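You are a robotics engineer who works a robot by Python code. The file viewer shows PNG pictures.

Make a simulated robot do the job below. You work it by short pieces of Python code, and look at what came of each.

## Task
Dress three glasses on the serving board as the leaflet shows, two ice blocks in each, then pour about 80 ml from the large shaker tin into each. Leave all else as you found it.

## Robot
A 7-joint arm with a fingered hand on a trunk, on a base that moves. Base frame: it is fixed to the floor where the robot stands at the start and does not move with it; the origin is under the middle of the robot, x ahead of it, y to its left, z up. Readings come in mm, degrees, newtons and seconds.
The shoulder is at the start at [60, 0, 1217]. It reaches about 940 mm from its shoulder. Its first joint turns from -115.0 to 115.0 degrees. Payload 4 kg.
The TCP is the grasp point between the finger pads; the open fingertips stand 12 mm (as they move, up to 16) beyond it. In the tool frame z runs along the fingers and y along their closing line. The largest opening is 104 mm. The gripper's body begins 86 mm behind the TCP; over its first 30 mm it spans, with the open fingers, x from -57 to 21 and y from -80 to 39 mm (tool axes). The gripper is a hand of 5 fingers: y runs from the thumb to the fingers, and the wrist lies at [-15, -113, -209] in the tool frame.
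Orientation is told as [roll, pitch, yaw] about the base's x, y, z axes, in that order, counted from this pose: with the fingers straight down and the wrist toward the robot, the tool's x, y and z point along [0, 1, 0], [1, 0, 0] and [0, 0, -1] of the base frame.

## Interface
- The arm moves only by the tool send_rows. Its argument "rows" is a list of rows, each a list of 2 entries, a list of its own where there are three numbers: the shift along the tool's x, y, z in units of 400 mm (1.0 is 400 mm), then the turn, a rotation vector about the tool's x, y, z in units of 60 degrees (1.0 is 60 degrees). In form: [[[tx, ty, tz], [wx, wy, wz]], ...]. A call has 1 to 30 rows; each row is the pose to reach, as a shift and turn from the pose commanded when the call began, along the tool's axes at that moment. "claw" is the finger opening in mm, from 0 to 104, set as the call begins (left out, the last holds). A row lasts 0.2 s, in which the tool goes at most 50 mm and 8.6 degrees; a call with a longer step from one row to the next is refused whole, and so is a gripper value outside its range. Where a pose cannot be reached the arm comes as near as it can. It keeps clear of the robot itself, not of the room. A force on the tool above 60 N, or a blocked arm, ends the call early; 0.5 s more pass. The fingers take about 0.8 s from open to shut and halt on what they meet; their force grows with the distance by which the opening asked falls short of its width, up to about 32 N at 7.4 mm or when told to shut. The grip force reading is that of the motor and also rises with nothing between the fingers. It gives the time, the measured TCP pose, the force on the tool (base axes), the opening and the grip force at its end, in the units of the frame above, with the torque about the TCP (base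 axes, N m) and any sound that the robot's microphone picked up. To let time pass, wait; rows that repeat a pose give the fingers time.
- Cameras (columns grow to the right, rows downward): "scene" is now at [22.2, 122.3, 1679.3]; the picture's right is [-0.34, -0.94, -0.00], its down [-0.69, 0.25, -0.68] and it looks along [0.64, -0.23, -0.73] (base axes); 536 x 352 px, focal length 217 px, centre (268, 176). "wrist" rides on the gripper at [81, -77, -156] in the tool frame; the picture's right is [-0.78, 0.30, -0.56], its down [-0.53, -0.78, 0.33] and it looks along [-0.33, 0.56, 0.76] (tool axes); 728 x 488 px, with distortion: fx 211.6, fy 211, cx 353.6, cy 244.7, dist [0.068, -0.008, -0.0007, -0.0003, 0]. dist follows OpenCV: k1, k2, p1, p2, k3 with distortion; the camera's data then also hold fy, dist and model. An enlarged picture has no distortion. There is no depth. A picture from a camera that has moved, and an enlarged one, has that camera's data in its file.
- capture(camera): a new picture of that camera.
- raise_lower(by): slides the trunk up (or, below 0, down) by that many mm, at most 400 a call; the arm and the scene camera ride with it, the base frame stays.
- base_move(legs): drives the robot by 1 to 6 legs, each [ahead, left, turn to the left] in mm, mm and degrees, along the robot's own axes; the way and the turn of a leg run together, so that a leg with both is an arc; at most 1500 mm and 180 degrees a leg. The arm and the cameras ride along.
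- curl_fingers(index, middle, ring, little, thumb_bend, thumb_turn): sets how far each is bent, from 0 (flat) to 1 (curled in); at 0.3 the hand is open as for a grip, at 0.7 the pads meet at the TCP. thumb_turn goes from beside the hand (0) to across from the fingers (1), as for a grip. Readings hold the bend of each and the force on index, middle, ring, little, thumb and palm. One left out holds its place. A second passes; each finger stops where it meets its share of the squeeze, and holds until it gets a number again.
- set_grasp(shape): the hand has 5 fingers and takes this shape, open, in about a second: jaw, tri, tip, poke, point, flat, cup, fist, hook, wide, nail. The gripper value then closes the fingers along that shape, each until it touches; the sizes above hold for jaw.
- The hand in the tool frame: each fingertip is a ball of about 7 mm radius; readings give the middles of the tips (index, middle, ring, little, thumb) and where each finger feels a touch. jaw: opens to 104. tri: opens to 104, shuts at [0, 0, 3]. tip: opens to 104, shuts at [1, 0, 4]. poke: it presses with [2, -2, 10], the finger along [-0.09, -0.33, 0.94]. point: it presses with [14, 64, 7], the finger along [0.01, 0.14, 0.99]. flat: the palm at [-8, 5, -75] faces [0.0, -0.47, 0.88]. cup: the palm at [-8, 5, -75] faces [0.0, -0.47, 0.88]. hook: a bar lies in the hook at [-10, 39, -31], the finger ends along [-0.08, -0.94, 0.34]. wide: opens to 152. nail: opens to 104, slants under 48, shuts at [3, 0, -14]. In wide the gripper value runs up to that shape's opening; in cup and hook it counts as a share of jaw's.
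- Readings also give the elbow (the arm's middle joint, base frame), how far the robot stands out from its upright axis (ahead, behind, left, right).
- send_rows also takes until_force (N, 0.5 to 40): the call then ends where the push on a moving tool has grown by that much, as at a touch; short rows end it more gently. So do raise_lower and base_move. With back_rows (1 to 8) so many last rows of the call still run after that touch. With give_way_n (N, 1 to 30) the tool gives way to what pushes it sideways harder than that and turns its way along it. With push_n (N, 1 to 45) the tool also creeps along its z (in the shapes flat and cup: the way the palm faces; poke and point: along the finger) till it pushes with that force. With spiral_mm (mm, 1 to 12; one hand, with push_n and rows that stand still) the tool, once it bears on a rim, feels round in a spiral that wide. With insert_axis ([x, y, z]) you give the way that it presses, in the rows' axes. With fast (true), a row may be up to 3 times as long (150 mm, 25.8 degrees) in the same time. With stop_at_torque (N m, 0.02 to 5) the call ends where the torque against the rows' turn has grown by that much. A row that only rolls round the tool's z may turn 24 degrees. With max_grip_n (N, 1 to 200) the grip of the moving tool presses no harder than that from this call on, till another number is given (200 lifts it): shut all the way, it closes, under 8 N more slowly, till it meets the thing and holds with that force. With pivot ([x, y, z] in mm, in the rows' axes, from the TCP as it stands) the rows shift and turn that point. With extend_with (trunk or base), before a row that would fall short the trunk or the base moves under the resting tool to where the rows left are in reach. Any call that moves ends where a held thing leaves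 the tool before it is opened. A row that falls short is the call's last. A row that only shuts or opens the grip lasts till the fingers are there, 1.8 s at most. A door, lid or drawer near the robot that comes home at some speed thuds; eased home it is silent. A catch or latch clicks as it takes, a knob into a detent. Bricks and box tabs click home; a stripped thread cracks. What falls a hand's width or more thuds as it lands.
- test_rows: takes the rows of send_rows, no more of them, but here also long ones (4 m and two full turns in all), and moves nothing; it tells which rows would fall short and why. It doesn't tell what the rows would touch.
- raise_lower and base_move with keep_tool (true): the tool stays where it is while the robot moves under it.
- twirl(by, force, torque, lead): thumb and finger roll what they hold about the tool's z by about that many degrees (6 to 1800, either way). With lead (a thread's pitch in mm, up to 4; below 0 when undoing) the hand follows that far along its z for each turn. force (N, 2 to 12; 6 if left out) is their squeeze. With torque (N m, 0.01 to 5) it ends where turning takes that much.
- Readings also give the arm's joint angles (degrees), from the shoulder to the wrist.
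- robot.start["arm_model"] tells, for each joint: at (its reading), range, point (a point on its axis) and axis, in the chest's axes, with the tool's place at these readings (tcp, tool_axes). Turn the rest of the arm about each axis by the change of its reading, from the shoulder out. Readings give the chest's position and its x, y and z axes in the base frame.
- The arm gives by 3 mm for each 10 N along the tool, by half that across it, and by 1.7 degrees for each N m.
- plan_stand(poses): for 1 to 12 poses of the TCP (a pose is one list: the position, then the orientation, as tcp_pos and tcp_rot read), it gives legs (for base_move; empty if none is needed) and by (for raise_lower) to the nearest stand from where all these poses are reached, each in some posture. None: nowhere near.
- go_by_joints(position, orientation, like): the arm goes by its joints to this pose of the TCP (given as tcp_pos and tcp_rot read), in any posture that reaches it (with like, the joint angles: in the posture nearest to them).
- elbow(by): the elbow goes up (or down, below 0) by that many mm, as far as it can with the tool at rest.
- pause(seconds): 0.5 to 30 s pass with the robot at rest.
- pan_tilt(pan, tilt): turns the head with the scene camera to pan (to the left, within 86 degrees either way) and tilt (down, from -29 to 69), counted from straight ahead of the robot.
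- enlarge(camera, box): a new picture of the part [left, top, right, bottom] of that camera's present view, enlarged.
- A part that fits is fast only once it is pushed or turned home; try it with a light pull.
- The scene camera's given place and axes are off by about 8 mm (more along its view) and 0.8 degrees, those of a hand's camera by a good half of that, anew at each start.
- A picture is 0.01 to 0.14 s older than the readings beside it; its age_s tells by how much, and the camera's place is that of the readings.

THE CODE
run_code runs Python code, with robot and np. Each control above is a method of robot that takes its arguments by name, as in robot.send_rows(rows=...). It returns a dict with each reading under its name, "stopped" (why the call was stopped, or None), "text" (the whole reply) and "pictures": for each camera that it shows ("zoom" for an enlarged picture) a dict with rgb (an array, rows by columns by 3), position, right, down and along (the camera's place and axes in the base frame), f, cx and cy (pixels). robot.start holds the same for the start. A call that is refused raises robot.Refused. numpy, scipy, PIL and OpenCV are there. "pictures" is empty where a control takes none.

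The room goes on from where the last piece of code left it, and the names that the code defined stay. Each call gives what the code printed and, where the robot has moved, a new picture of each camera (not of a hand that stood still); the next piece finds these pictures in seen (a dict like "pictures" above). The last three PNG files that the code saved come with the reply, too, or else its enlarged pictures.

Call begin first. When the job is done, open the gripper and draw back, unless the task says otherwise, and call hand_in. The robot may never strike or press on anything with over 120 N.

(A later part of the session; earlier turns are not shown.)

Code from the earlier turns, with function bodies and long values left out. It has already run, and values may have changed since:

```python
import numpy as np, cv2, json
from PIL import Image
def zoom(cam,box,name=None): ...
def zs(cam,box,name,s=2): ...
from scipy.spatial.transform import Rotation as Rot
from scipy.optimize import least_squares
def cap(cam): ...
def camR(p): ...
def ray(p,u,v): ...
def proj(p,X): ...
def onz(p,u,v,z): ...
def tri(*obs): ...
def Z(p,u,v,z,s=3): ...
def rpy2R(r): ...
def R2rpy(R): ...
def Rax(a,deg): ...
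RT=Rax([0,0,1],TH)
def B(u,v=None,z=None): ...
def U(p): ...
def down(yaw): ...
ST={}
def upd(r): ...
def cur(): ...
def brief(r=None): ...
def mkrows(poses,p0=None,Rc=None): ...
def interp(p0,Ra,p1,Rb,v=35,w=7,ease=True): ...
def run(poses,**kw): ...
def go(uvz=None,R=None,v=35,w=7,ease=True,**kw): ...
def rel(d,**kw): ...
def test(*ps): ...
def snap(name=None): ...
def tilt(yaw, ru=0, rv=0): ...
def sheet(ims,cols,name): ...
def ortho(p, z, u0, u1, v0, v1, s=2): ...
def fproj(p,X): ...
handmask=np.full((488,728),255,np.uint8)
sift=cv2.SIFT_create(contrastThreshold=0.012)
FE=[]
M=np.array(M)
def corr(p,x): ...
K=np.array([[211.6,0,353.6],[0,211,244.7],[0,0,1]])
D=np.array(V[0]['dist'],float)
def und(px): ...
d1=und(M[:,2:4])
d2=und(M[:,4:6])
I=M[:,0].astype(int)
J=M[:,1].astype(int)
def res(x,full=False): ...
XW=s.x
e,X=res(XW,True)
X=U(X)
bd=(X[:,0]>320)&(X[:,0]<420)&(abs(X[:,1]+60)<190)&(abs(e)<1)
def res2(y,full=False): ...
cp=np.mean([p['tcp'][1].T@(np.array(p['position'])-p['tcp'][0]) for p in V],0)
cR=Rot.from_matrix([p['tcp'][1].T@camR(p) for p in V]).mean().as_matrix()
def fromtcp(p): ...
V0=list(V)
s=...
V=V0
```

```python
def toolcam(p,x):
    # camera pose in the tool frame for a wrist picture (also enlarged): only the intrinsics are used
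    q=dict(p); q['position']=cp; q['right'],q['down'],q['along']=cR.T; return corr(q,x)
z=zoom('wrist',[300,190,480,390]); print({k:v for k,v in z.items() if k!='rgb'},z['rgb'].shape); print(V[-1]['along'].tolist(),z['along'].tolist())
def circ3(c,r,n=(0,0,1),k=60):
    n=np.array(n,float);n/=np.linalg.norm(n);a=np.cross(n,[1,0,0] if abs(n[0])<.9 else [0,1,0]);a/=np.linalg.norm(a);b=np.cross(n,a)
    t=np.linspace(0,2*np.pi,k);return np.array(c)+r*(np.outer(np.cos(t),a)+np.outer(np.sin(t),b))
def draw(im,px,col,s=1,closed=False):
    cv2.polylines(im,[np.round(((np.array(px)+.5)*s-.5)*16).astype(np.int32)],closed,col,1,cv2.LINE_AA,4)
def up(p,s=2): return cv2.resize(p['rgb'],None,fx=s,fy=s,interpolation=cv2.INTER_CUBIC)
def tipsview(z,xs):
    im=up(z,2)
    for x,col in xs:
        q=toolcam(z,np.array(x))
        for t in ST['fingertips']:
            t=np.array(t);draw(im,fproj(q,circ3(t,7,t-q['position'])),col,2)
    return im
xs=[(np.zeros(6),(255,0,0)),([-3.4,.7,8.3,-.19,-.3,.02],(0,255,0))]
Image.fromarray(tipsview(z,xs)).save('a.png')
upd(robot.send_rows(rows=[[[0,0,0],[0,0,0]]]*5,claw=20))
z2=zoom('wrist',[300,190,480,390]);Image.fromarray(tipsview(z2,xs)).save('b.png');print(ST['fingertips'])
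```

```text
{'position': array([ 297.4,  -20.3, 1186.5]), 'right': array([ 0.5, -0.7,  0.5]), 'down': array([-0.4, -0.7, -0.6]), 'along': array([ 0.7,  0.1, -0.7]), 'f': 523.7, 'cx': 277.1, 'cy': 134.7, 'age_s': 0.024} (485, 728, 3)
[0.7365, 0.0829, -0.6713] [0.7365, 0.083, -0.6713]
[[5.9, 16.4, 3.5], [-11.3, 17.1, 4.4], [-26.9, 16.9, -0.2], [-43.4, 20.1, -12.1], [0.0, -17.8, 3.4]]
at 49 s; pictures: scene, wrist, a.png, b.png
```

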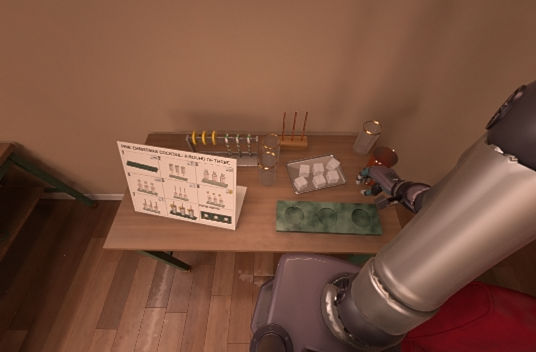

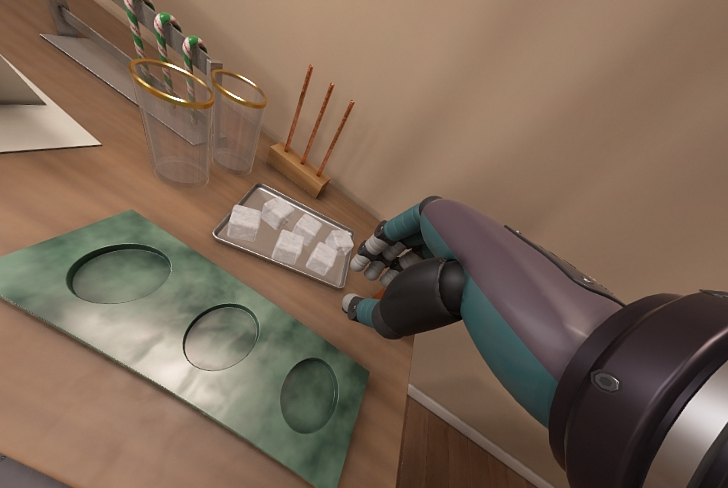

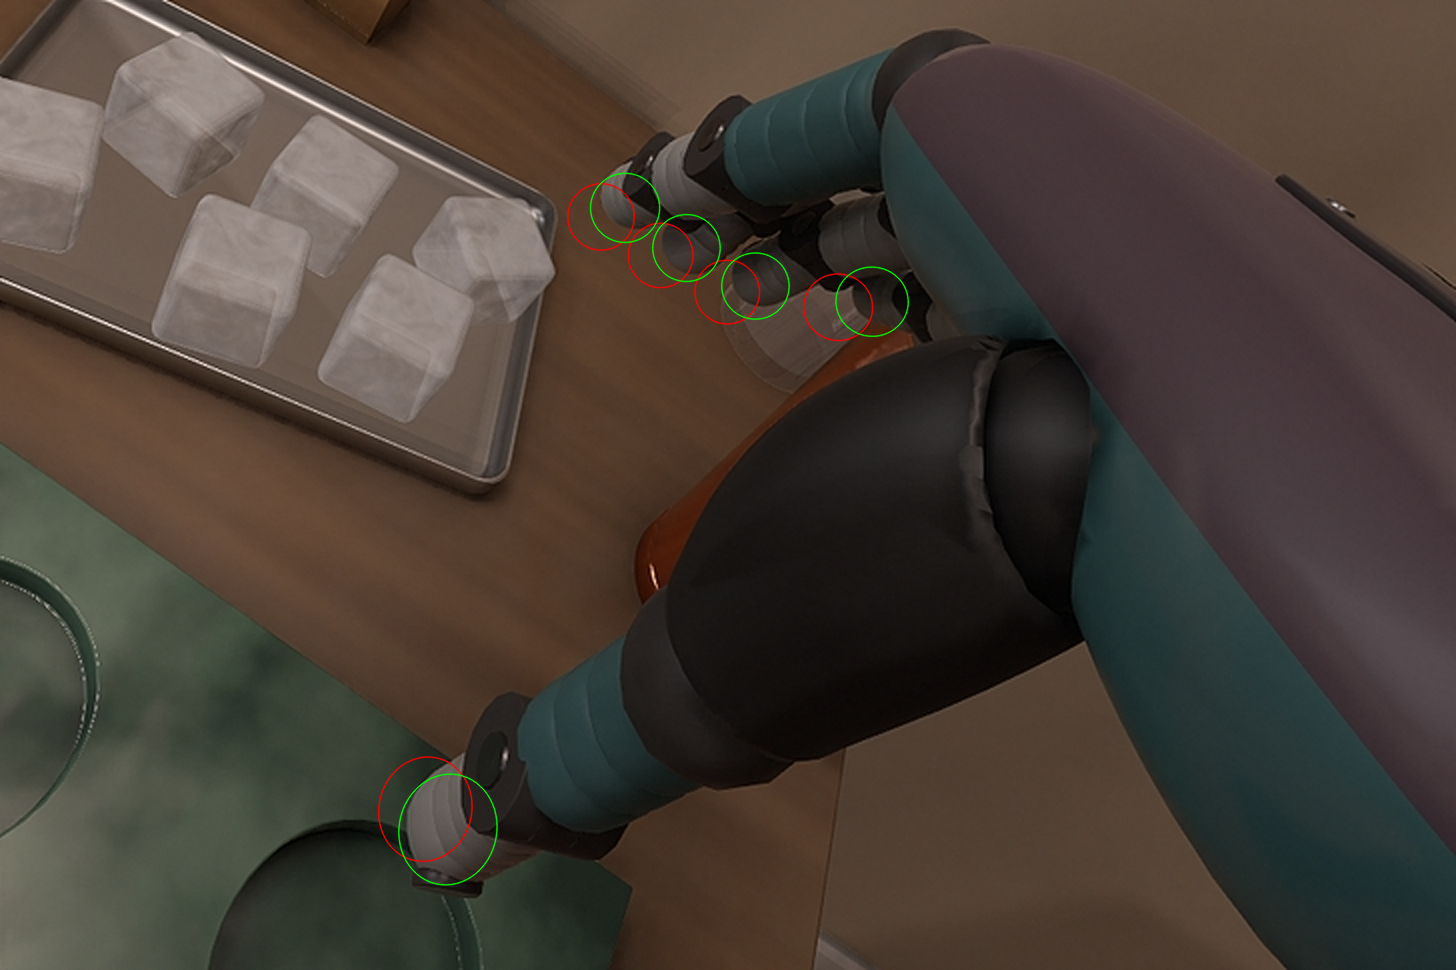

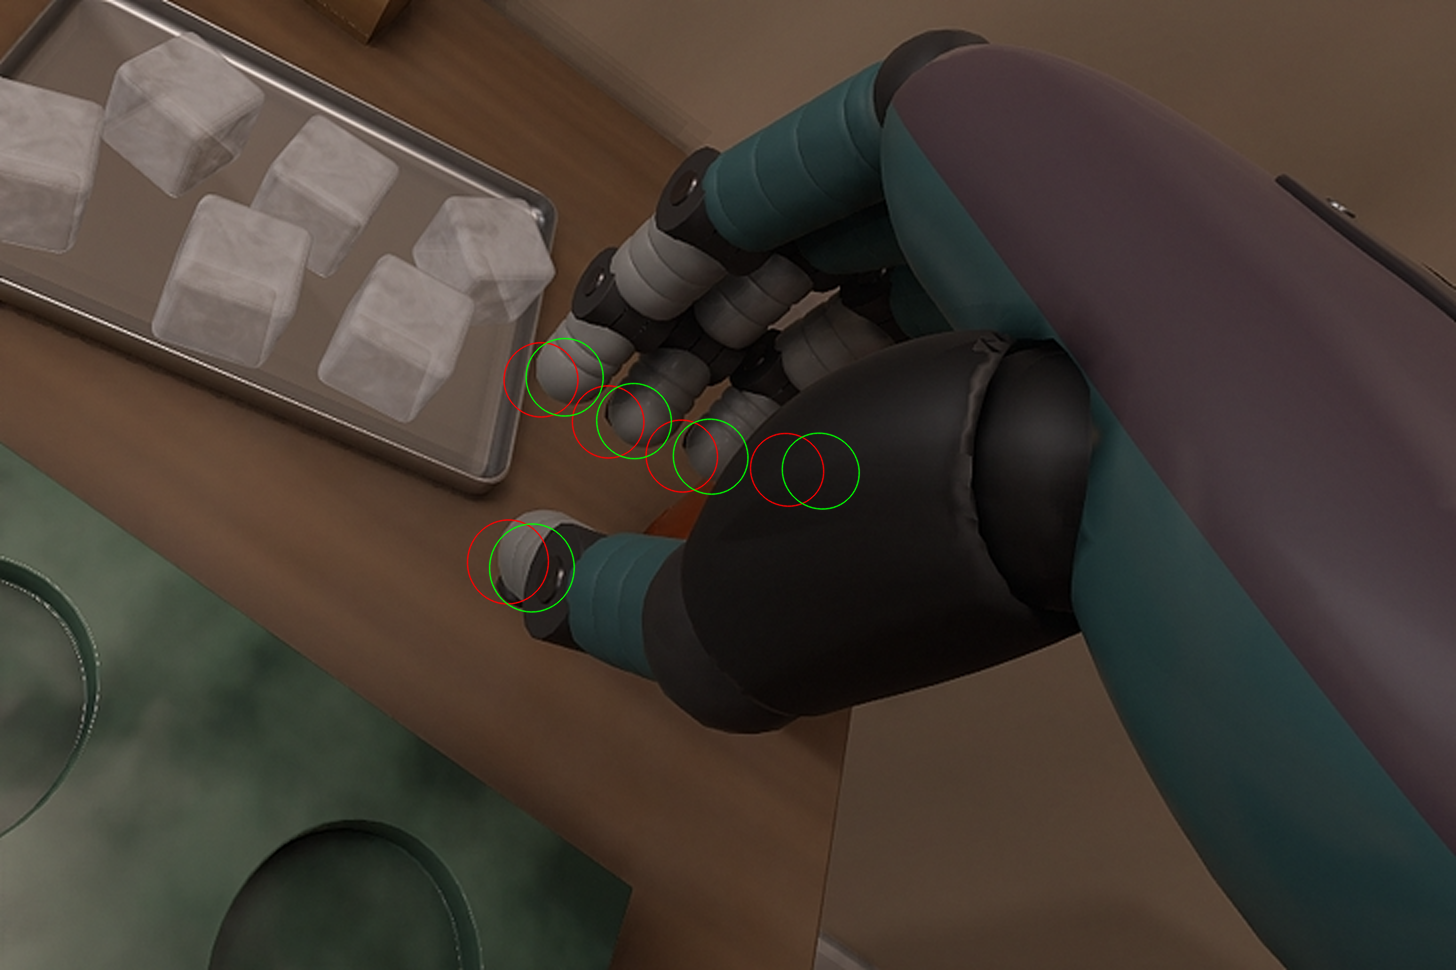

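```python
def avgp(p):
    a=fromtcp(p);q=dict(p);q['position']=(np.array(p['position'])+a['position'])/2
    q['right'],q['down'],q['along']=Rot.from_matrix([camR(p),camR(a)]).mean().as_matrix().T;return q
V=[avgp(p) for p in V0]
x0=np.array([-3.6,1,8.5,-.19,-.3,.02])
def f3(y):
    r=res2(y); return np.r_[r,(y[:6]-x0)/np.array([1,1,1.5,.2,.2,.2])*2]
s=least_squares(f3,np.r_[x0,np.zeros(6*len(V))],loss='cauchy',f_scale=0.7)
XW=s.x[:6];print(np.round(XW,2).tolist(),np.median(abs(s.fun[:len(M)])))
VC=[corr(p,XW+s.x[6:].reshape(-1,6)[i]) for i,p in enumerate(V)]
def gold(p):
    h=cv2.cvtColor(p['rgb'],cv2.COLOR_RGB2HSV);return (h[...,0]>=13)&(h[...,0]<=26)&(h[...,1]>135)&(h[...,2]>70)
def rays(p,px):
    px=np.array(px,float)
    if p.get('dist') is not None: d=und(px)
    else:
        d=np.c_[(px[:,0]-p['cx'])/p['f'],(px[:,1]-p['cy'])/p['f'],np.ones(len(px))];d/=np.linalg.norm(d,axis=1)[:,None]
    return np.array(p['position'],float),d@camR(p).T
def fitrim(ps,c0,r0=33,fixz=None,tol=12,fixr=None,mask=gold):
    obs=[]
    for p in ps:
        yy,xx=np.nonzero(mask(p));
        if len(xx)==0: continue
        o,d=rays(p,np.c_[xx,yy]);obs.append((U(o),U(d)))
    x=np.r_[c0,r0].astype(float)
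    def rr(x,ob):
        z=x[2] if fixz is None else fixz; r=x[3] if fixr is None else fixr
        out=[]
        for o,d in ob:
            X=o+d*((z-o[2])/d[:,2])[:,None];w=X[:,:2]-x[:2];n=np.linalg.norm(w,axis=1);w=w/n[:,None]
            k=(d[:,:2]*w).sum(1)/d[:,2]
            out.append((n-r)/np.sqrt(1+k*k))
        return out
    for t in (tol,6,4):
        e=rr(x,obs);ob=[(o,d[abs(a)<t]) for (o,d),a in zip(obs,e) if (abs(a)<t).sum()>40]
        x=least_squares(lambda x:np.concatenate([a/np.sqrt(len(a)) for a in rr(x,ob)])*20,x,loss='soft_l1',f_scale=2).x
    if fixz is not None:x[2]=fixz
    if fixr is not None:x[3]=fixr
    return x,len(ob),np.std(np.concatenate(rr(x,ob)))
G=[]
for c in ([545,175,990],[641,161,990],[723,-267,990]):
    r=fitrim(VC,c);print(r);G.append(r[0])
ims=[]
for i in (1,2,5,8):
    im=up(VC[i],1)
    for g in G: draw(im,fproj(VC[i],B(circ3(g[:3],g[3]))),(0,0,255))
    ims.append(im)
sheet(ims,2,'a.png')
def grid(im,u1,v1,s,step=20):
    im=im.copy();h,w=im.shape[:2]
    for u in range(int(u1//step*step),int(u1-h/s),-step):
        y=int((u1-u)*s);cv2.line(im,(0,y),(8,y),(255,255,0),1);cv2.putText(im,str(u),(10,y+4),0,.4,(255,255,0),1)
    for v in range(int(v1//step*step),int(v1-w/s),-step):
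        x=int((v1-v)*s);cv2.line(im,(x,0),(x,8),(255,255,0),1);cv2.putText(im,str(v),(x-12,20),0,.4,(255,255,0),1)
    return im
sheet([grid(ortho(VC[i],866,290,440,-270,160,3)[0],440,160,3) for i in (1,4,7)],1,'b.png')
```

```text
[-3.64, 1.0, 8.6, -0.18, -0.3, 0.03] 0.5409308986662053
(array([537.9, 183.5, 990.7,  37.6]), 7, np.float64(1.7445897048161456))
(array([633. , 171. , 989.6,  38.1]), 7, np.float64(1.9164042099684522))
(array([ 713.1, -253.8,  990.1,   37.5]), 8, np.float64(1.7009019467716007))
at 49 s; pictures: a.png, b.png
```

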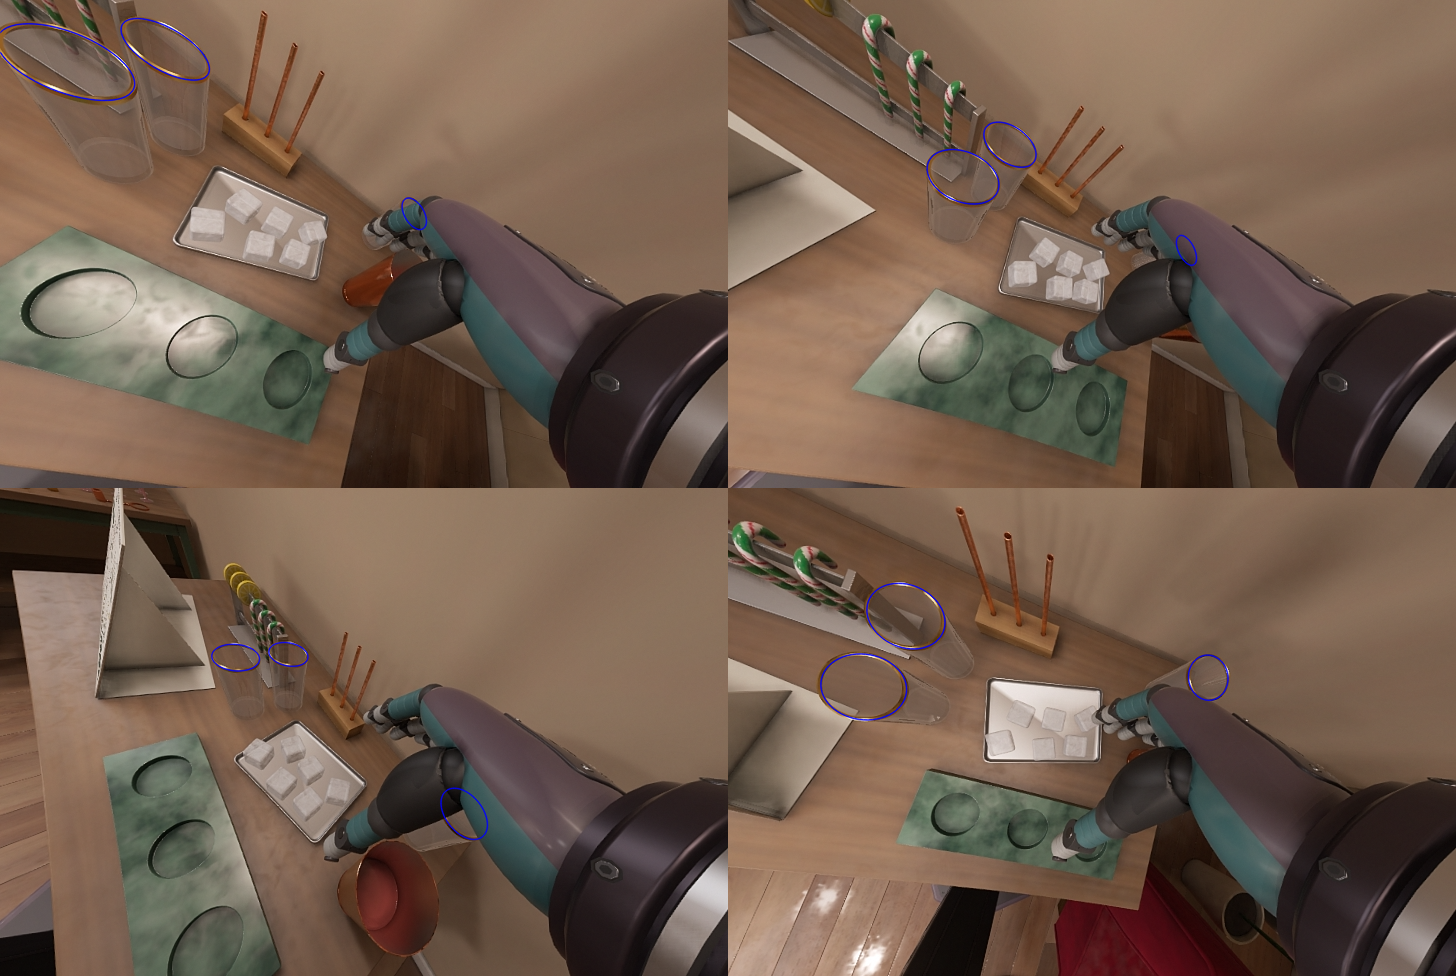

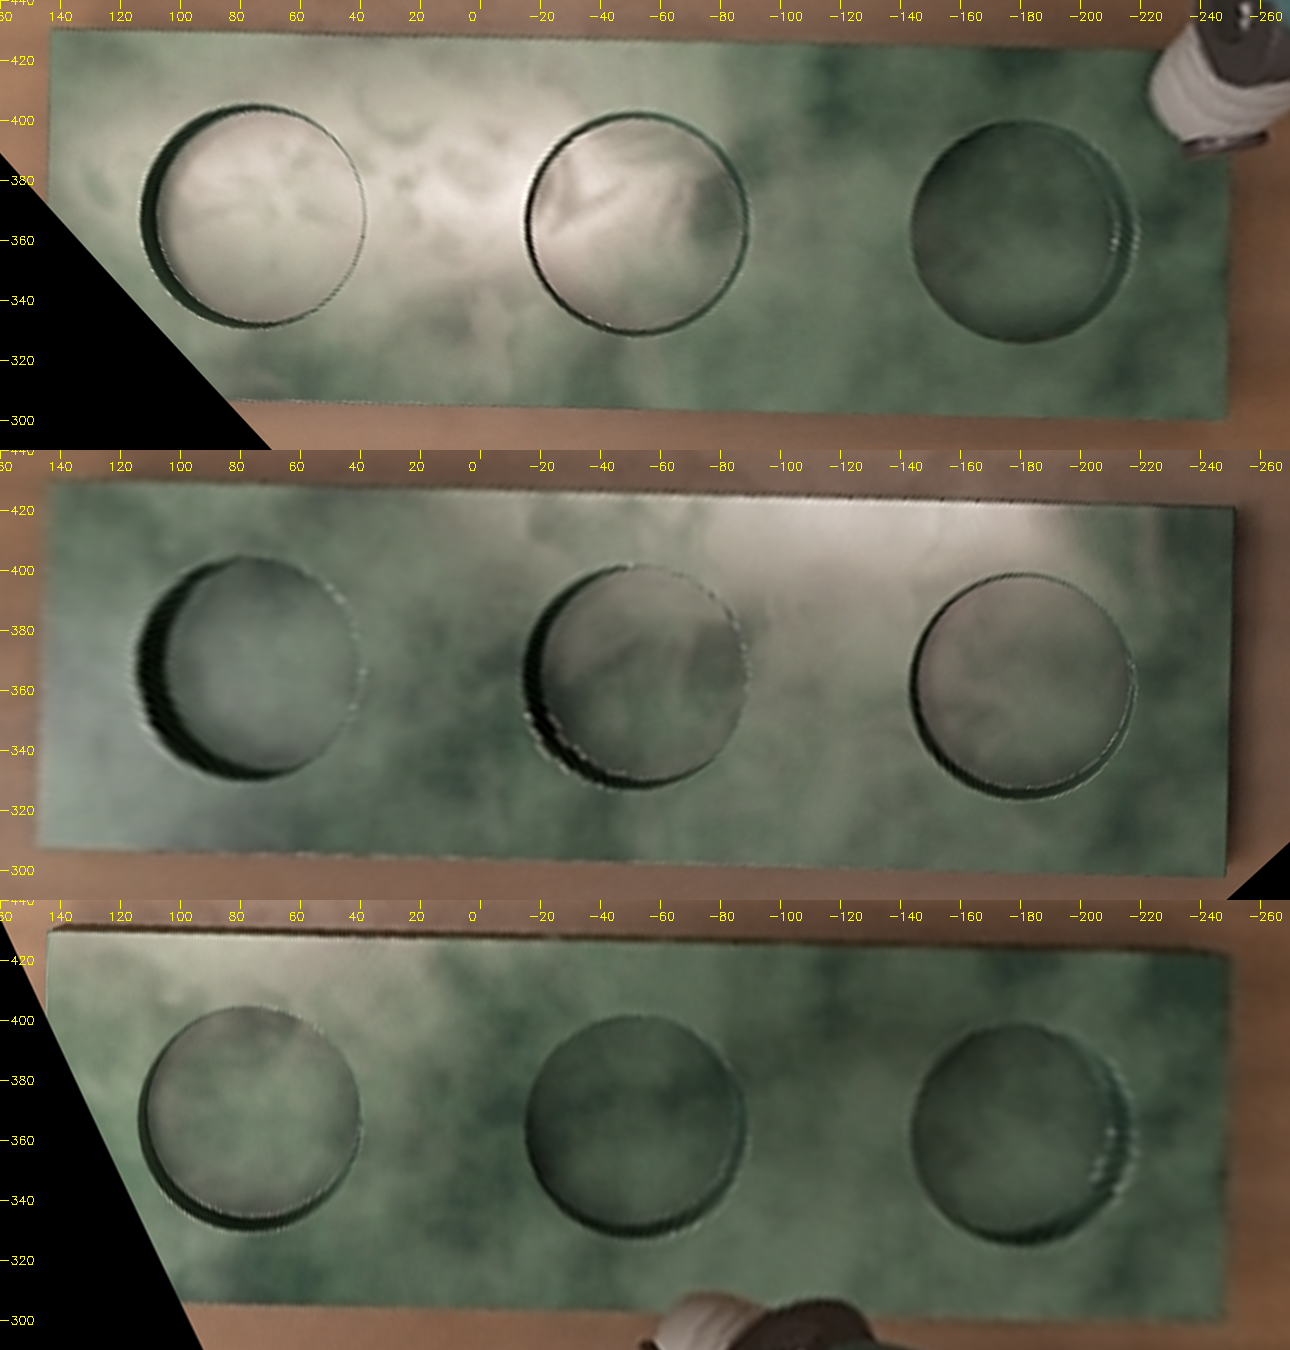

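```python
z=zoom('scene',[190,195,245,231]); im=up(z,3); Image.fromarray(im).save('a.png')
H=cv2.getPerspectiveTransform(np.float32([(710,561),(1285,771),(1259,922),(696,711)]),np.float32([(-196.5,62),(196.5,62),(196.5,-62),(-196.5,-62)]))
pts=np.float32([(799,673),(735,703),(790,680),(816,695),(849,738),(805,632),(981,741),(915,770),(971,748),(998,763),(1030,806),(988,702),(1168,812),(1099,838),(1157,817),(1186,833),(1218,877),(1175,772)])
q=cv2.perspectiveTransform(pts[None],H)[0].reshape(3,6,2)
for a,c in zip(q,(-128.5,0,128.5)):
    d=a-np.array([c,0]);print(d.tolist(),np.degrees(np.arctan2(d[:,1],d[:,0])),np.linalg.norm(d,axis=1))
```

```text
[[0.334228515625, -0.5702955722808838], [-41.441436767578125, -43.67363739013672], [-5.2886505126953125, -8.793621063232422], [13.494102478027344, -13.062456130981445], [39.125633239746094, -37.60750961303711], [1.4427719116210938, 33.58262634277344]] [ -59.6 -133.5 -121.   -44.1  -43.9   87.5] [ 0.7 60.2 10.3 18.8 54.3 33.6]
[[-0.9181633591651917, -1.0766338109970093], [-42.339447021484375, -43.50602340698242], [-6.9149298667907715, -9.502955436706543], [12.203182220458984, -13.432328224182129], [37.10639953613281, -38.00407028198242], [0.3127706050872803, 31.43743324279785]] [-130.5 -134.2 -126.   -47.7  -45.7   89.4] [ 1.4 60.7 11.8 18.1 53.1 31.4]
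[[-1.4308547973632812, -2.4653308391571045], [-43.31105041503906, -42.952083587646484], [-7.9647369384765625, -9.531062126159668], [12.186767578125, -13.617586135864258], [37.13832092285156, -38.696998596191406], [-0.9868316650390625, 30.470022201538086]] [-120.1 -135.2 -129.9  -48.2  -46.2   91.9] [ 2.9 61.  12.4 18.3 53.6 30.5]
at 49 s; pictures: a.png
```

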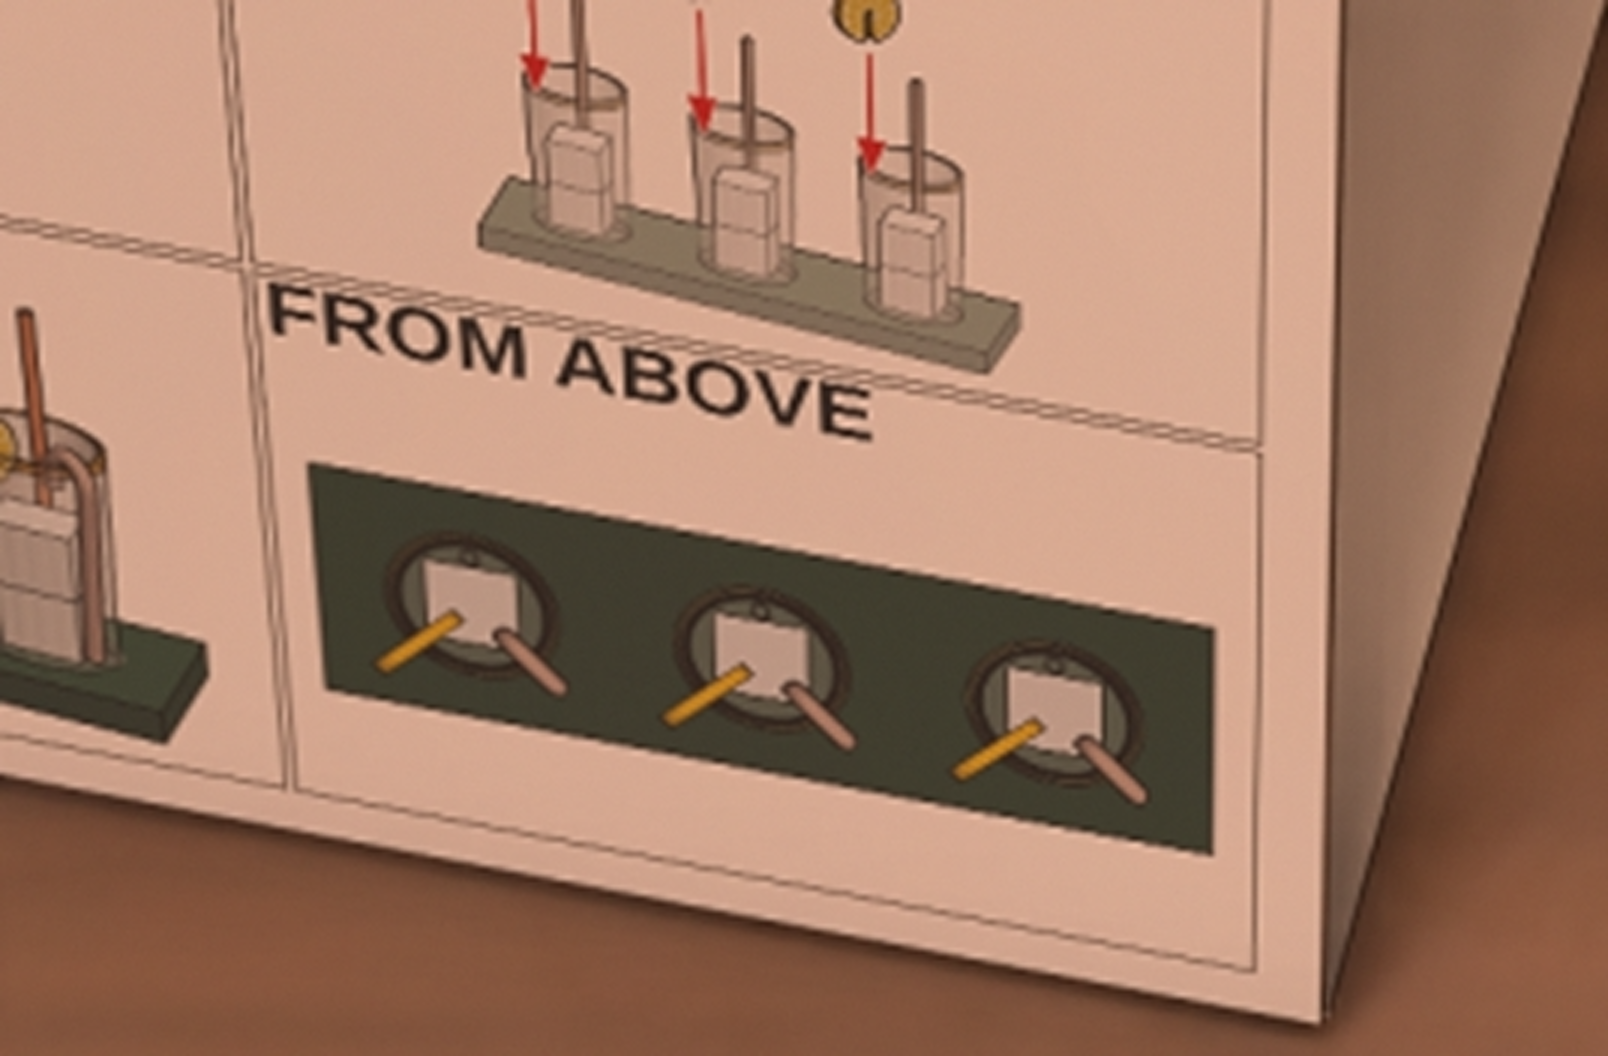

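```python
def T3(*o):
    X,e=tri(*[(VC[i],u,v) for i,u,v in o]);return U(X),e
print('leaf FR',T3((3,67,111),(5,96,209),(4,291,123)))
print('leaf base BR',T3((3,231,159),(5,214,200),(4,346,176),(2,147,210.5)))
print('leaf top R',T3((5,124,55),(4,446,39)))
print('post top',T3((2,252.5,108.5),(8,120,88),(9,216,64)))
for a,b,c in zip([(708,215),(749,256),(787,292)],[(528,26),(590,90),(644,146)],[(961,998),(1008,1024),(1050,1045)]): print('straw top',T3((2,a[0]/2,a[1]/2),(1,b[0]/2,b[1]/2),(8,c[0]-728,c[1]-976)))
for a,b,c in zip([(625,345),(659,370),(689,394)],[(491,237),(535,271),(575,303)],[(993,1101),(1020,1111),(1045,1121)]): print('straw bot',T3((2,a[0]/2,a[1]/2),(1,b[0]/2,b[1]/2),(8,c[0]-728,c[1]-976)))
# pose belief
BEL={}
def setbel(): p,R=np.array(ST['tcp_pos'],float),rpy2R(ST['tcp_rot']); BEL.update(p=p,R=R,P=0.8,Q=0.15**2)
setbel()
def cur(): return BEL['p'].copy(),BEL['R'].copy()
def fuse(target,L=0):
    p,R=target; pm,Rm=np.array(ST['tcp_pos'],float),rpy2R(ST['tcp_rot'])
    dr=Rot.from_matrix(R.T@Rm).as_rotvec()
    if np.linalg.norm(pm-p)>4.5 or np.degrees(np.linalg.norm(dr))>1.2:
        print('belief reset',U(pm-p),np.degrees(dr)); setbel(); return
    P=BEL['P']+0.03+(0.001*L)**2;k=P/(P+0.8); Q=BEL['Q']+0.04**2;kq=Q/(Q+0.15**2)
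    BEL.update(p=p+k*(pm-p),R=R@Rot.from_rotvec(kq*dr).as_matrix(),P=P*(1-k),Q=Q*(1-kq),inn=U(pm-p))
def run(poses,**kw):
    base=cur();L=np.linalg.norm(poses[-1][0]-base[0])
    for i in range(0,len(poses),30):
        ch=poses[i:i+30]
        r=upd(robot.send_rows(rows=mkrows(ch,*base),**kw))
        if r['stopped']: print('STOPPED',r['stopped']); setbel(); return r
        if 'short' in r['text']: print('SHORT:',[l for l in r['text'].split('\n') if 'short' in l]); setbel(); return r
        base=ch[-1]
    if L>0.01 or np.abs(poses[-1][1]-BEL['R']).max()>1e-4: fuse(base,L)
    return r
def hold(n=4,**kw): return run([cur()]*n,**kw)
HE=corr(dict(position=cp,right=cR[:,0],down=cR[:,1],along=cR[:,2]),XW); hp,hR=HE['position'],camR(HE)
def fixw(p):
    q=dict(p);t,R=cur();q['raw']=(p['position'],camR(p));q['position']=t+R@hp;q['right'],q['down'],q['along']=(R@hR).T;q['tcp']=(t,R);return q
def wcap(): return fixw(cap('wrist'))
def wzoom(uvz,size=60):
    # enlarge around a point, size = half width in mm
    p=dict(V0[0]);p=fixw(p);X=B(uvz);c=fproj(p,X)[0];dpt=(X-p['position'])@p['along'];h=size*211/dpt
    b=[max(0,c[0]-h),max(0,c[1]-h*.67),min(728,c[0]+h),min(488,c[1]+h*.67)]
    return fixw(zoom('wrist',[int(round(a)) for a in b]))
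def save(im,n): Image.fromarray(im).save(n)
def brief(r=None):
    r=r or ST
    p=np.array(r['tcp_pos']);R=RT.T@rpy2R(r['tcp_rot'])
    ex=[l for l in r['text'].split('\n') if any(w in l for w in('sound','heard','hear','thud','click','touch'))]
    print('t',r['t'],'stop',r['stopped'],'uvz',U(p),'bel',U(BEL['p']),'rpyT',R2rpy(R),'F',r['ft_force'],'w',r['gripper_width'],'ff',r['finger forces'],'J',np.round(r['joint angles']).astype(int).tolist(),'elb',U(r['elbow']).round(),ex)
go([450,-50,1090],down(45));brief()
for sh in ('tri','tip','nail','tri'):
    upd(robot.set_grasp(shape=sh));print(sh,ST['gripper_width'],ST['fingertips'])
    hold(5,claw=40);print(sh,ST['gripper_width'],ST['fingertips'])
    hold(5,claw=8);print(sh,ST['gripper_width'],ST['fingertips'])
hold(5,claw=78);print(ST['fingertips'])
```

```text
leaf FR (array([310.7, 313.8, 838.6]), array([1.6, 2.5, 4.1]))
leaf base BR (array([496.8, 267.6, 851.4]), array([1.7, 2.9, 3.2, 1.9]))
leaf top R (array([ 451.6,    2.8, 1212.6]), array([6.2, 6.2]))
post top (array([651.9, 230.4, 988.2]), array([1.1, 2.1, 1.7]))
straw top (array([ 728.3,  117.8, 1056. ]), array([0.7, 1. , 0.7]))
straw top (array([ 728. ,   73.1, 1056. ]), array([0.4, 0.3, 0.2]))
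straw top (array([ 729.5,   28.7, 1055.5]), array([0.2, 0.2, 0.2]))
straw bot (array([723.7, 115.7, 891.1]), array([0.7, 1. , 1.8]))
straw bot (array([726.6,  71. , 889.8]), array([0.9, 0.6, 1.1]))
straw bot (array([729.2,  26.1, 886.3]), array([0.8, 0.8, 0.6]))
t 51.0 stop None uvz [ 448.5  -49.3 1090. ] bel [ 449.2  -49.6 1090. ] rpyT [-0.1  0.1 45.1] F [-0.2, -0.6, 0.9] w 18.9 ff [0.0, 0.0, 0.1, 0.0, 0.0, 0.1] J [-4, 17, -13, 120, 59, 45, -111] elb [ 159.  -30. 1551.] []
tri 101.9 [[9.8, 55.6, 3.7], [-9.3, 57.6, 4.3], [-24.9, -7.1, -51.0], [-37.5, -10.1, -58.2], [0.0, -59.1, 2.1]]
tri 40.5 [[8.6, 27.9, 4.5], [-8.5, 26.2, 4.4], [-25.2, -7.2, -54.7], [-36.1, -7.1, -62.1], [-0.3, -28.1, 3.6]]
tri 7.8 [[9.0, 12.0, 3.3], [-8.6, 10.7, 4.2], [-25.2, -7.2, -54.7], [-36.8, -8.4, -61.8], [-0.2, -12.0, 3.1]]
tip 91.0 [[0.8, 57.8, 1.6], [-8.4, -4.8, -44.0], [-25.2, -7.2, -54.7], [-36.8, -8.4, -61.8], [0.4, -58.7, 1.7]]
tip 38.4 [[0.1, 25.9, 3.5], [-9.1, -5.1, -46.9], [-25.2, -7.2, -54.7], [-36.3, -8.3, -61.9], [-0.2, -28.6, 3.3]]
tip 9.2 [[0.7, 11.2, 3.8], [-9.1, -5.1, -46.9], [-25.3, -6.9, -56.3], [-36.6, -8.3, -62.3], [0.1, -11.8, 2.5]]
nail 92.5 [[0.5, 58.2, 2.0], [-9.1, -5.1, -46.9], [-25.3, -6.9, -56.3], [-36.6, -8.3, -62.3], [-0.3, -57.6, 2.1]]
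nail 40.8 [[1.6, 26.5, -13.9], [-9.1, -5.1, -46.9], [-24.9, -7.4, -55.6], [-35.9, -7.6, -61.5], [1.2, -28.0, -14.9]]
nail 9.0 [[4.3, 12.2, -14.5], [-9.1, -5.1, -46.9], [-24.9, -7.4, -55.6], [-35.9, -7.6, -61.5], [1.6, -12.0, -14.7]]
tri 92.1 [[6.6, 56.3, 3.2], [-9.0, 50.9, 4.1], [-24.9, -7.4, -55.6], [-35.9, -7.6, -61.5], [0.3, -57.7, 1.7]]
tri 37.4 [[9.1, 27.9, 3.8], [-9.2, 27.1, 3.9], [-24.9, -7.4, -55.6], [-37.5, -7.7, -61.4], [-0.3, -27.9, 3.4]]
tri 8.6 [[8.7, 11.7, 3.4], [-8.4, 11.2, 3.2], [-25.2, -6.6, -55.8], [-37.0, -8.0, -61.6], [-0.2, -11.9, 3.0]]
[[9.1, 45.8, 4.0], [-8.2, 45.7, 4.3], [-25.2, -6.6, -55.8], [-37.0, -8.0, -61.6], [0.1, -47.0, 3.3]]
at 74 s; pictures: scene, wrist
```

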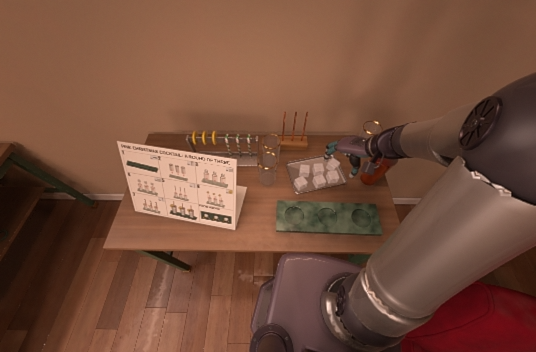

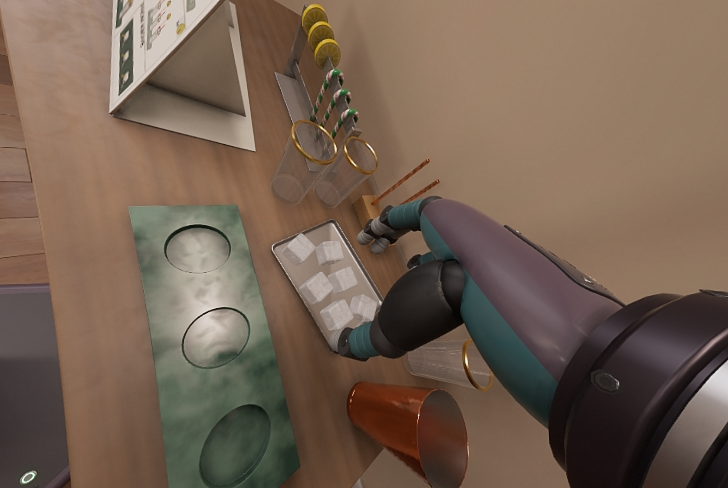

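```python
WELL=[np.array([368,76.5]),np.array([365.3,-52]),np.array([362.5,-180.5])]
go([520,120,1090],down(75),claw=104);brief()
a=wzoom([538,183,970],110)
go([538,183.5,1030],down(75));brief()
b=wzoom([538,183,970],90)
print(fitrim([a,b],G[0][:3],37.6),fitrim([b],G[0][:3],37.6,fixz=990),fitrim([b],G[0][:3],37.6,fixr=37.6))
ims=[]
for p in (a,b):
    im=up(p,2);g=G[0];draw(im,fproj(p,B(circ3(g[:3],g[3]))),(0,0,255),2);draw(im,fproj(p,B(circ3([g[0],g[1],850],34))),(0,0,255),2);ims.append(im)
save(ims[0],'a.png');save(ims[1],'b.png')
```

```text
t 76.2 stop None uvz [ 521.8  119.9 1089.5] bel [ 520.7  120.  1089.8] rpyT [ 0.1  0.  75.1] F [0.3, 0.0, -0.1] w 102.6 ff [0.1, 0.1, 0.0, 0.1, 0.0, 0.0] J [-19, 30, -3, 99, 50, 51, -106] elb [ 233.    1. 1523.] []
t 77.7 stop None uvz [ 538.9  184.2 1032.7] bel [ 538.3  183.7 1030.8] rpyT [ 0.   0.  75.1] F [0.3, 0.0, -0.5] w 102.6 ff [0.1, 0.0, 0.0, 0.0, 0.0, 0.0] J [-25, 39, -1, 95, 55, 42, -106] elb [ 274.   28. 1489.] []
(array([535.1, 186. , 994. ,  36.9]), 2, np.float64(1.5051686074882622)) (array([536.2, 187. , 990. ,  37.3]), 1, np.float64(1.3974489572260114)) (array([536.7, 187.3, 989.1,  37.6]), 1, np.float64(1.404625572026131))
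at 78 s; pictures: scene, wrist, a.png, b.png
```

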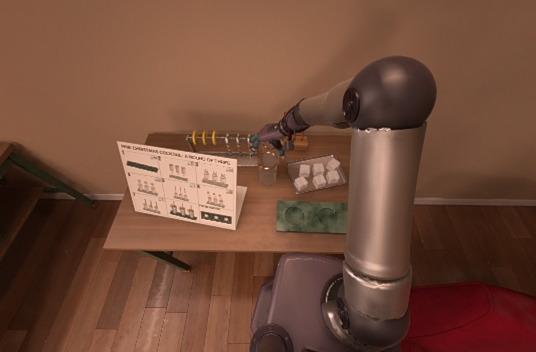

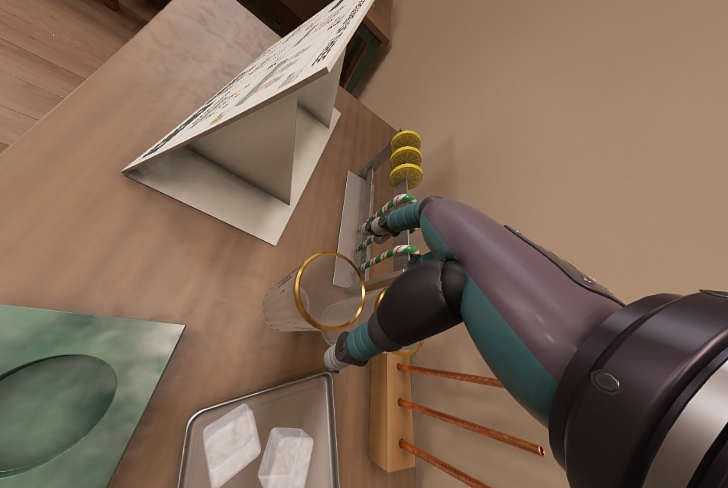

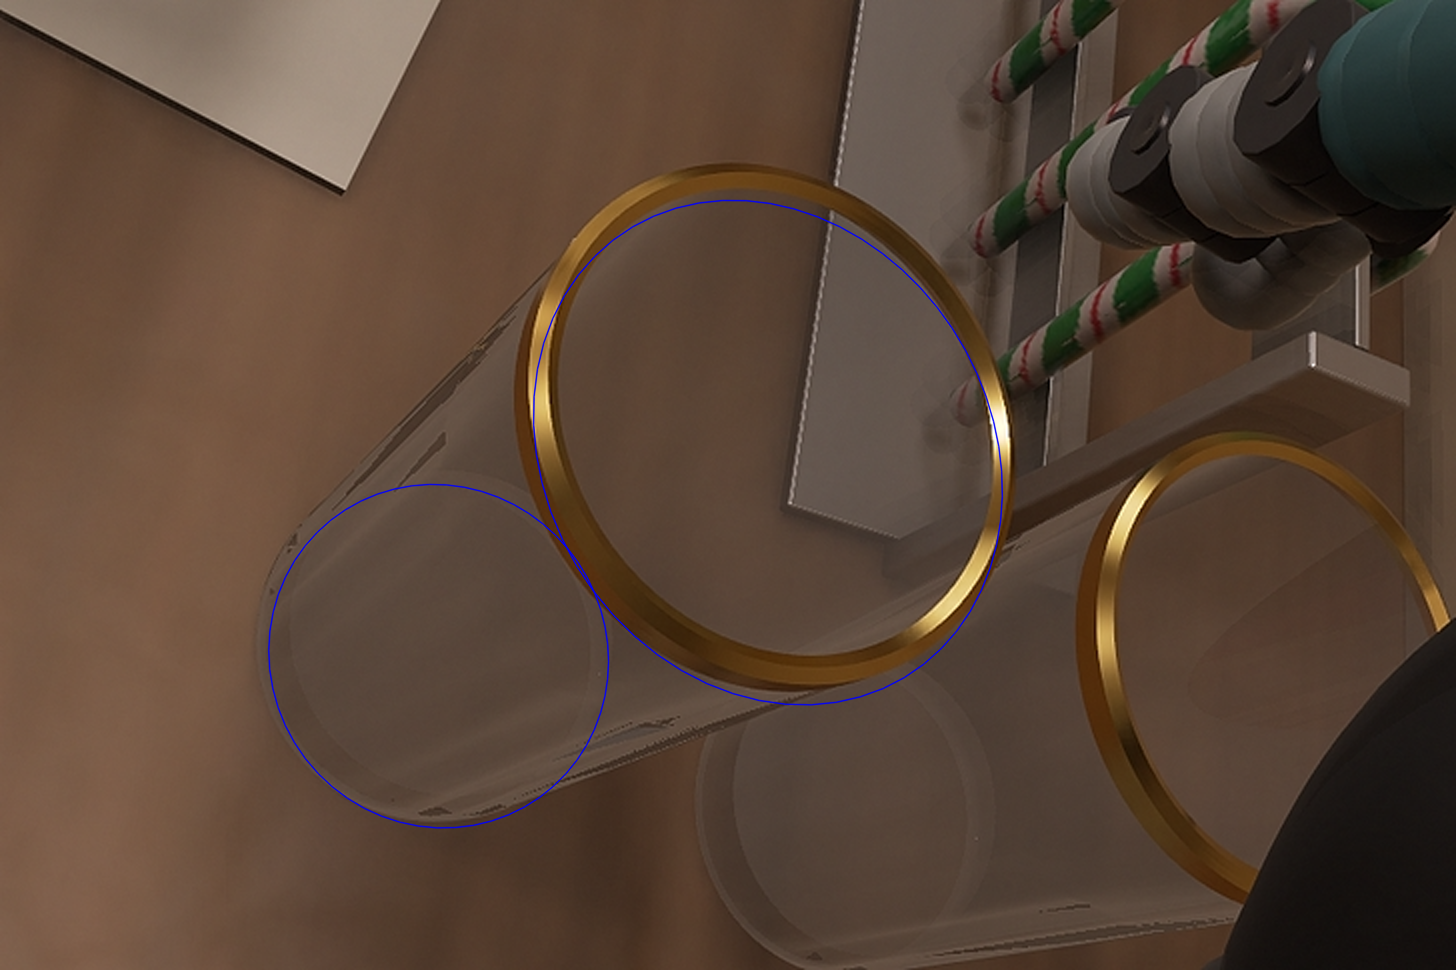

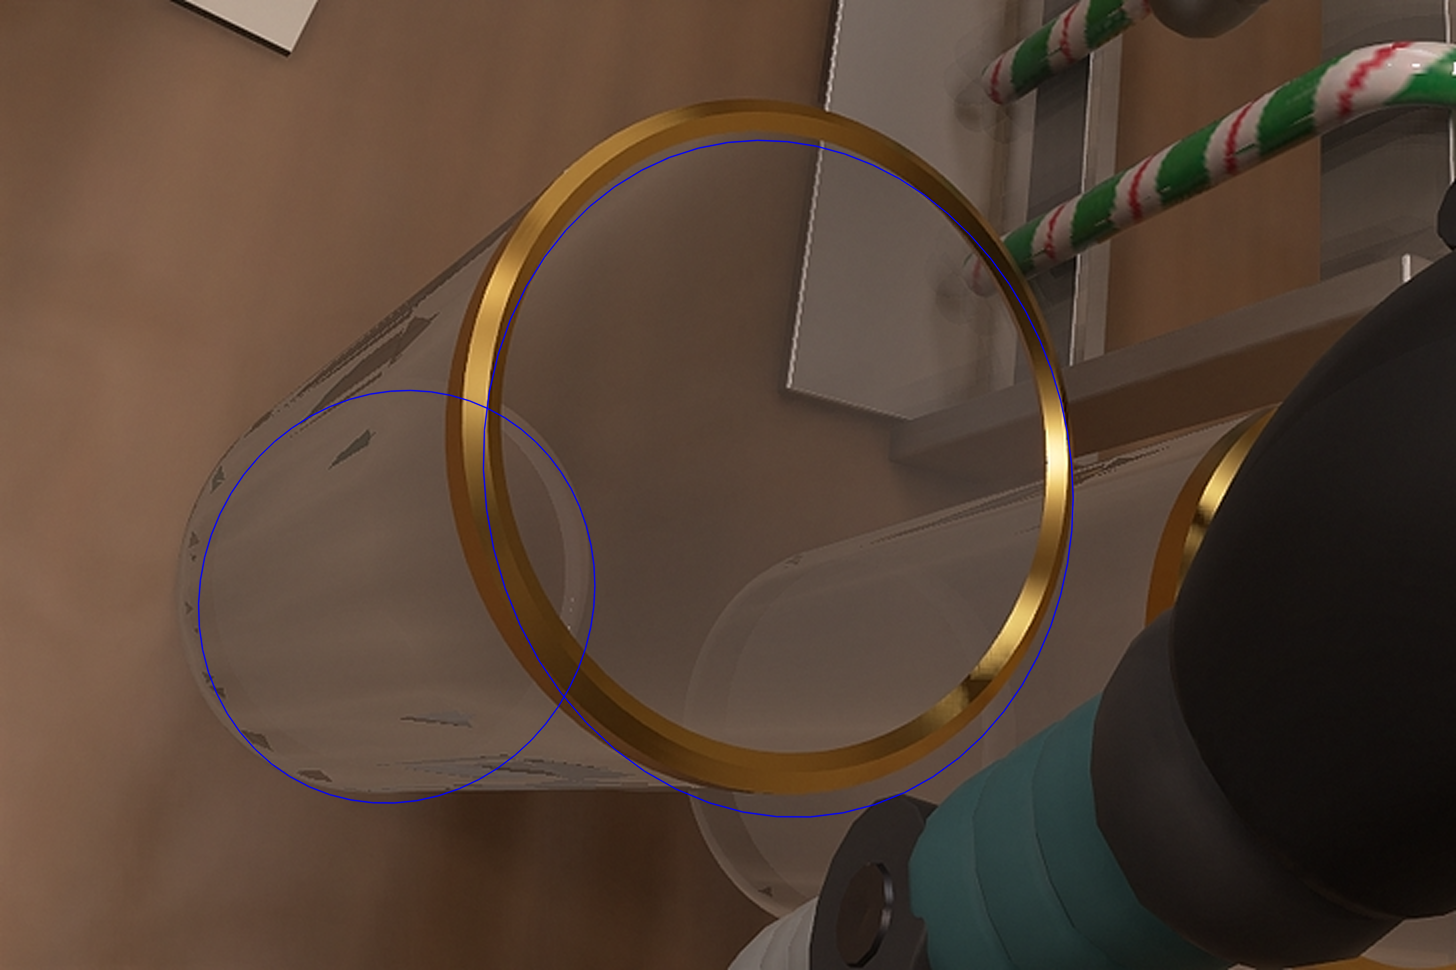

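```python
CAL=[]
def rimshot(c,r=37.3,z=990):
    upd(robot.pause(seconds=0.5))
    w=wcap();b=wzoom([c[0],c[1],z-10],80);w['meas']=b['meas']=(np.array(ST['tcp_pos']),rpy2R(ST['tcp_rot']));CAL.append((w,b))
    print('plain',fitrim([w],[c[0],c[1],z],r,fixz=z)[0],'zoom',fitrim([b],[c[0],c[1],z],r,fixz=z)[0],'inn',BEL.get('inn'),'cam-bel',U(w['raw'][0]-(cur()[0]+cur()[1]@cp)))
c=[537,186]
rimshot(c)
for p,R in [([538,183,1045],down(110)),([538,170,1045],down(40)),([530,150,1045],down(5)),([500,110,1075],down(5)),([480,100,1060],tilt(40,15,0)),([540,150,1100],down(75)),([538,185,1030],down(75))]:
    go(p,R);rimshot(c)
```

```text
plain [535.9 187.4 990.   37.7] zoom [535.9 186.9 990.   37.5] inn [0.9 0.7 2.7] cam-bel [ 2.7 -0.5  2. ]
plain [537.6 188.5 990.   37.7] zoom [537.7 188.5 990.   37.5] inn [-0.7  1.3  0.4] cam-bel [-1.3  1.6 -0.4]
plain [540.7 187.1 990.   38.1] zoom [540.7 186.9 990.   38. ] inn [-1.5 -0.6 -1.1] cam-bel [ 0.3 -0.6 -1. ]
plain [538.9 185.9 990.   37.7] zoom [538.7 185.7 990.   37.5] inn [ 0.1  0.2 -0.1] cam-bel [-0.1 -0.1 -0. ]
plain [540.6 184.9 990.   38.1] zoom [540.4 184.7 990.   38. ] inn [-1.3  1.6 -2.4] cam-bel [ 0.1  1.7 -2.3]
plain [538.1 186.7 990.   38. ] zoom [538.1 186.  990.   37.8] inn [-0.2 -1.4 -0.3] cam-bel [ 0.3 -0.6  0.2]
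plain [538.3 187.2 990.   37.9] zoom [538.3 186.8 990.   37.6] inn [ 0.1 -0.   0.1] cam-bel [ 0.9 -0.7 -1.2]
plain [538.9 189.3 990.   38.1] zoom [539.1 189.  990.   38. ] inn [-0.5 -1.6 -1.2] cam-bel [ 0.8 -1.9 -1.4]
at 96 s; pictures: scene, wrist, 111_zoom.png, 115_zoom.png, 119_zoom.png
```

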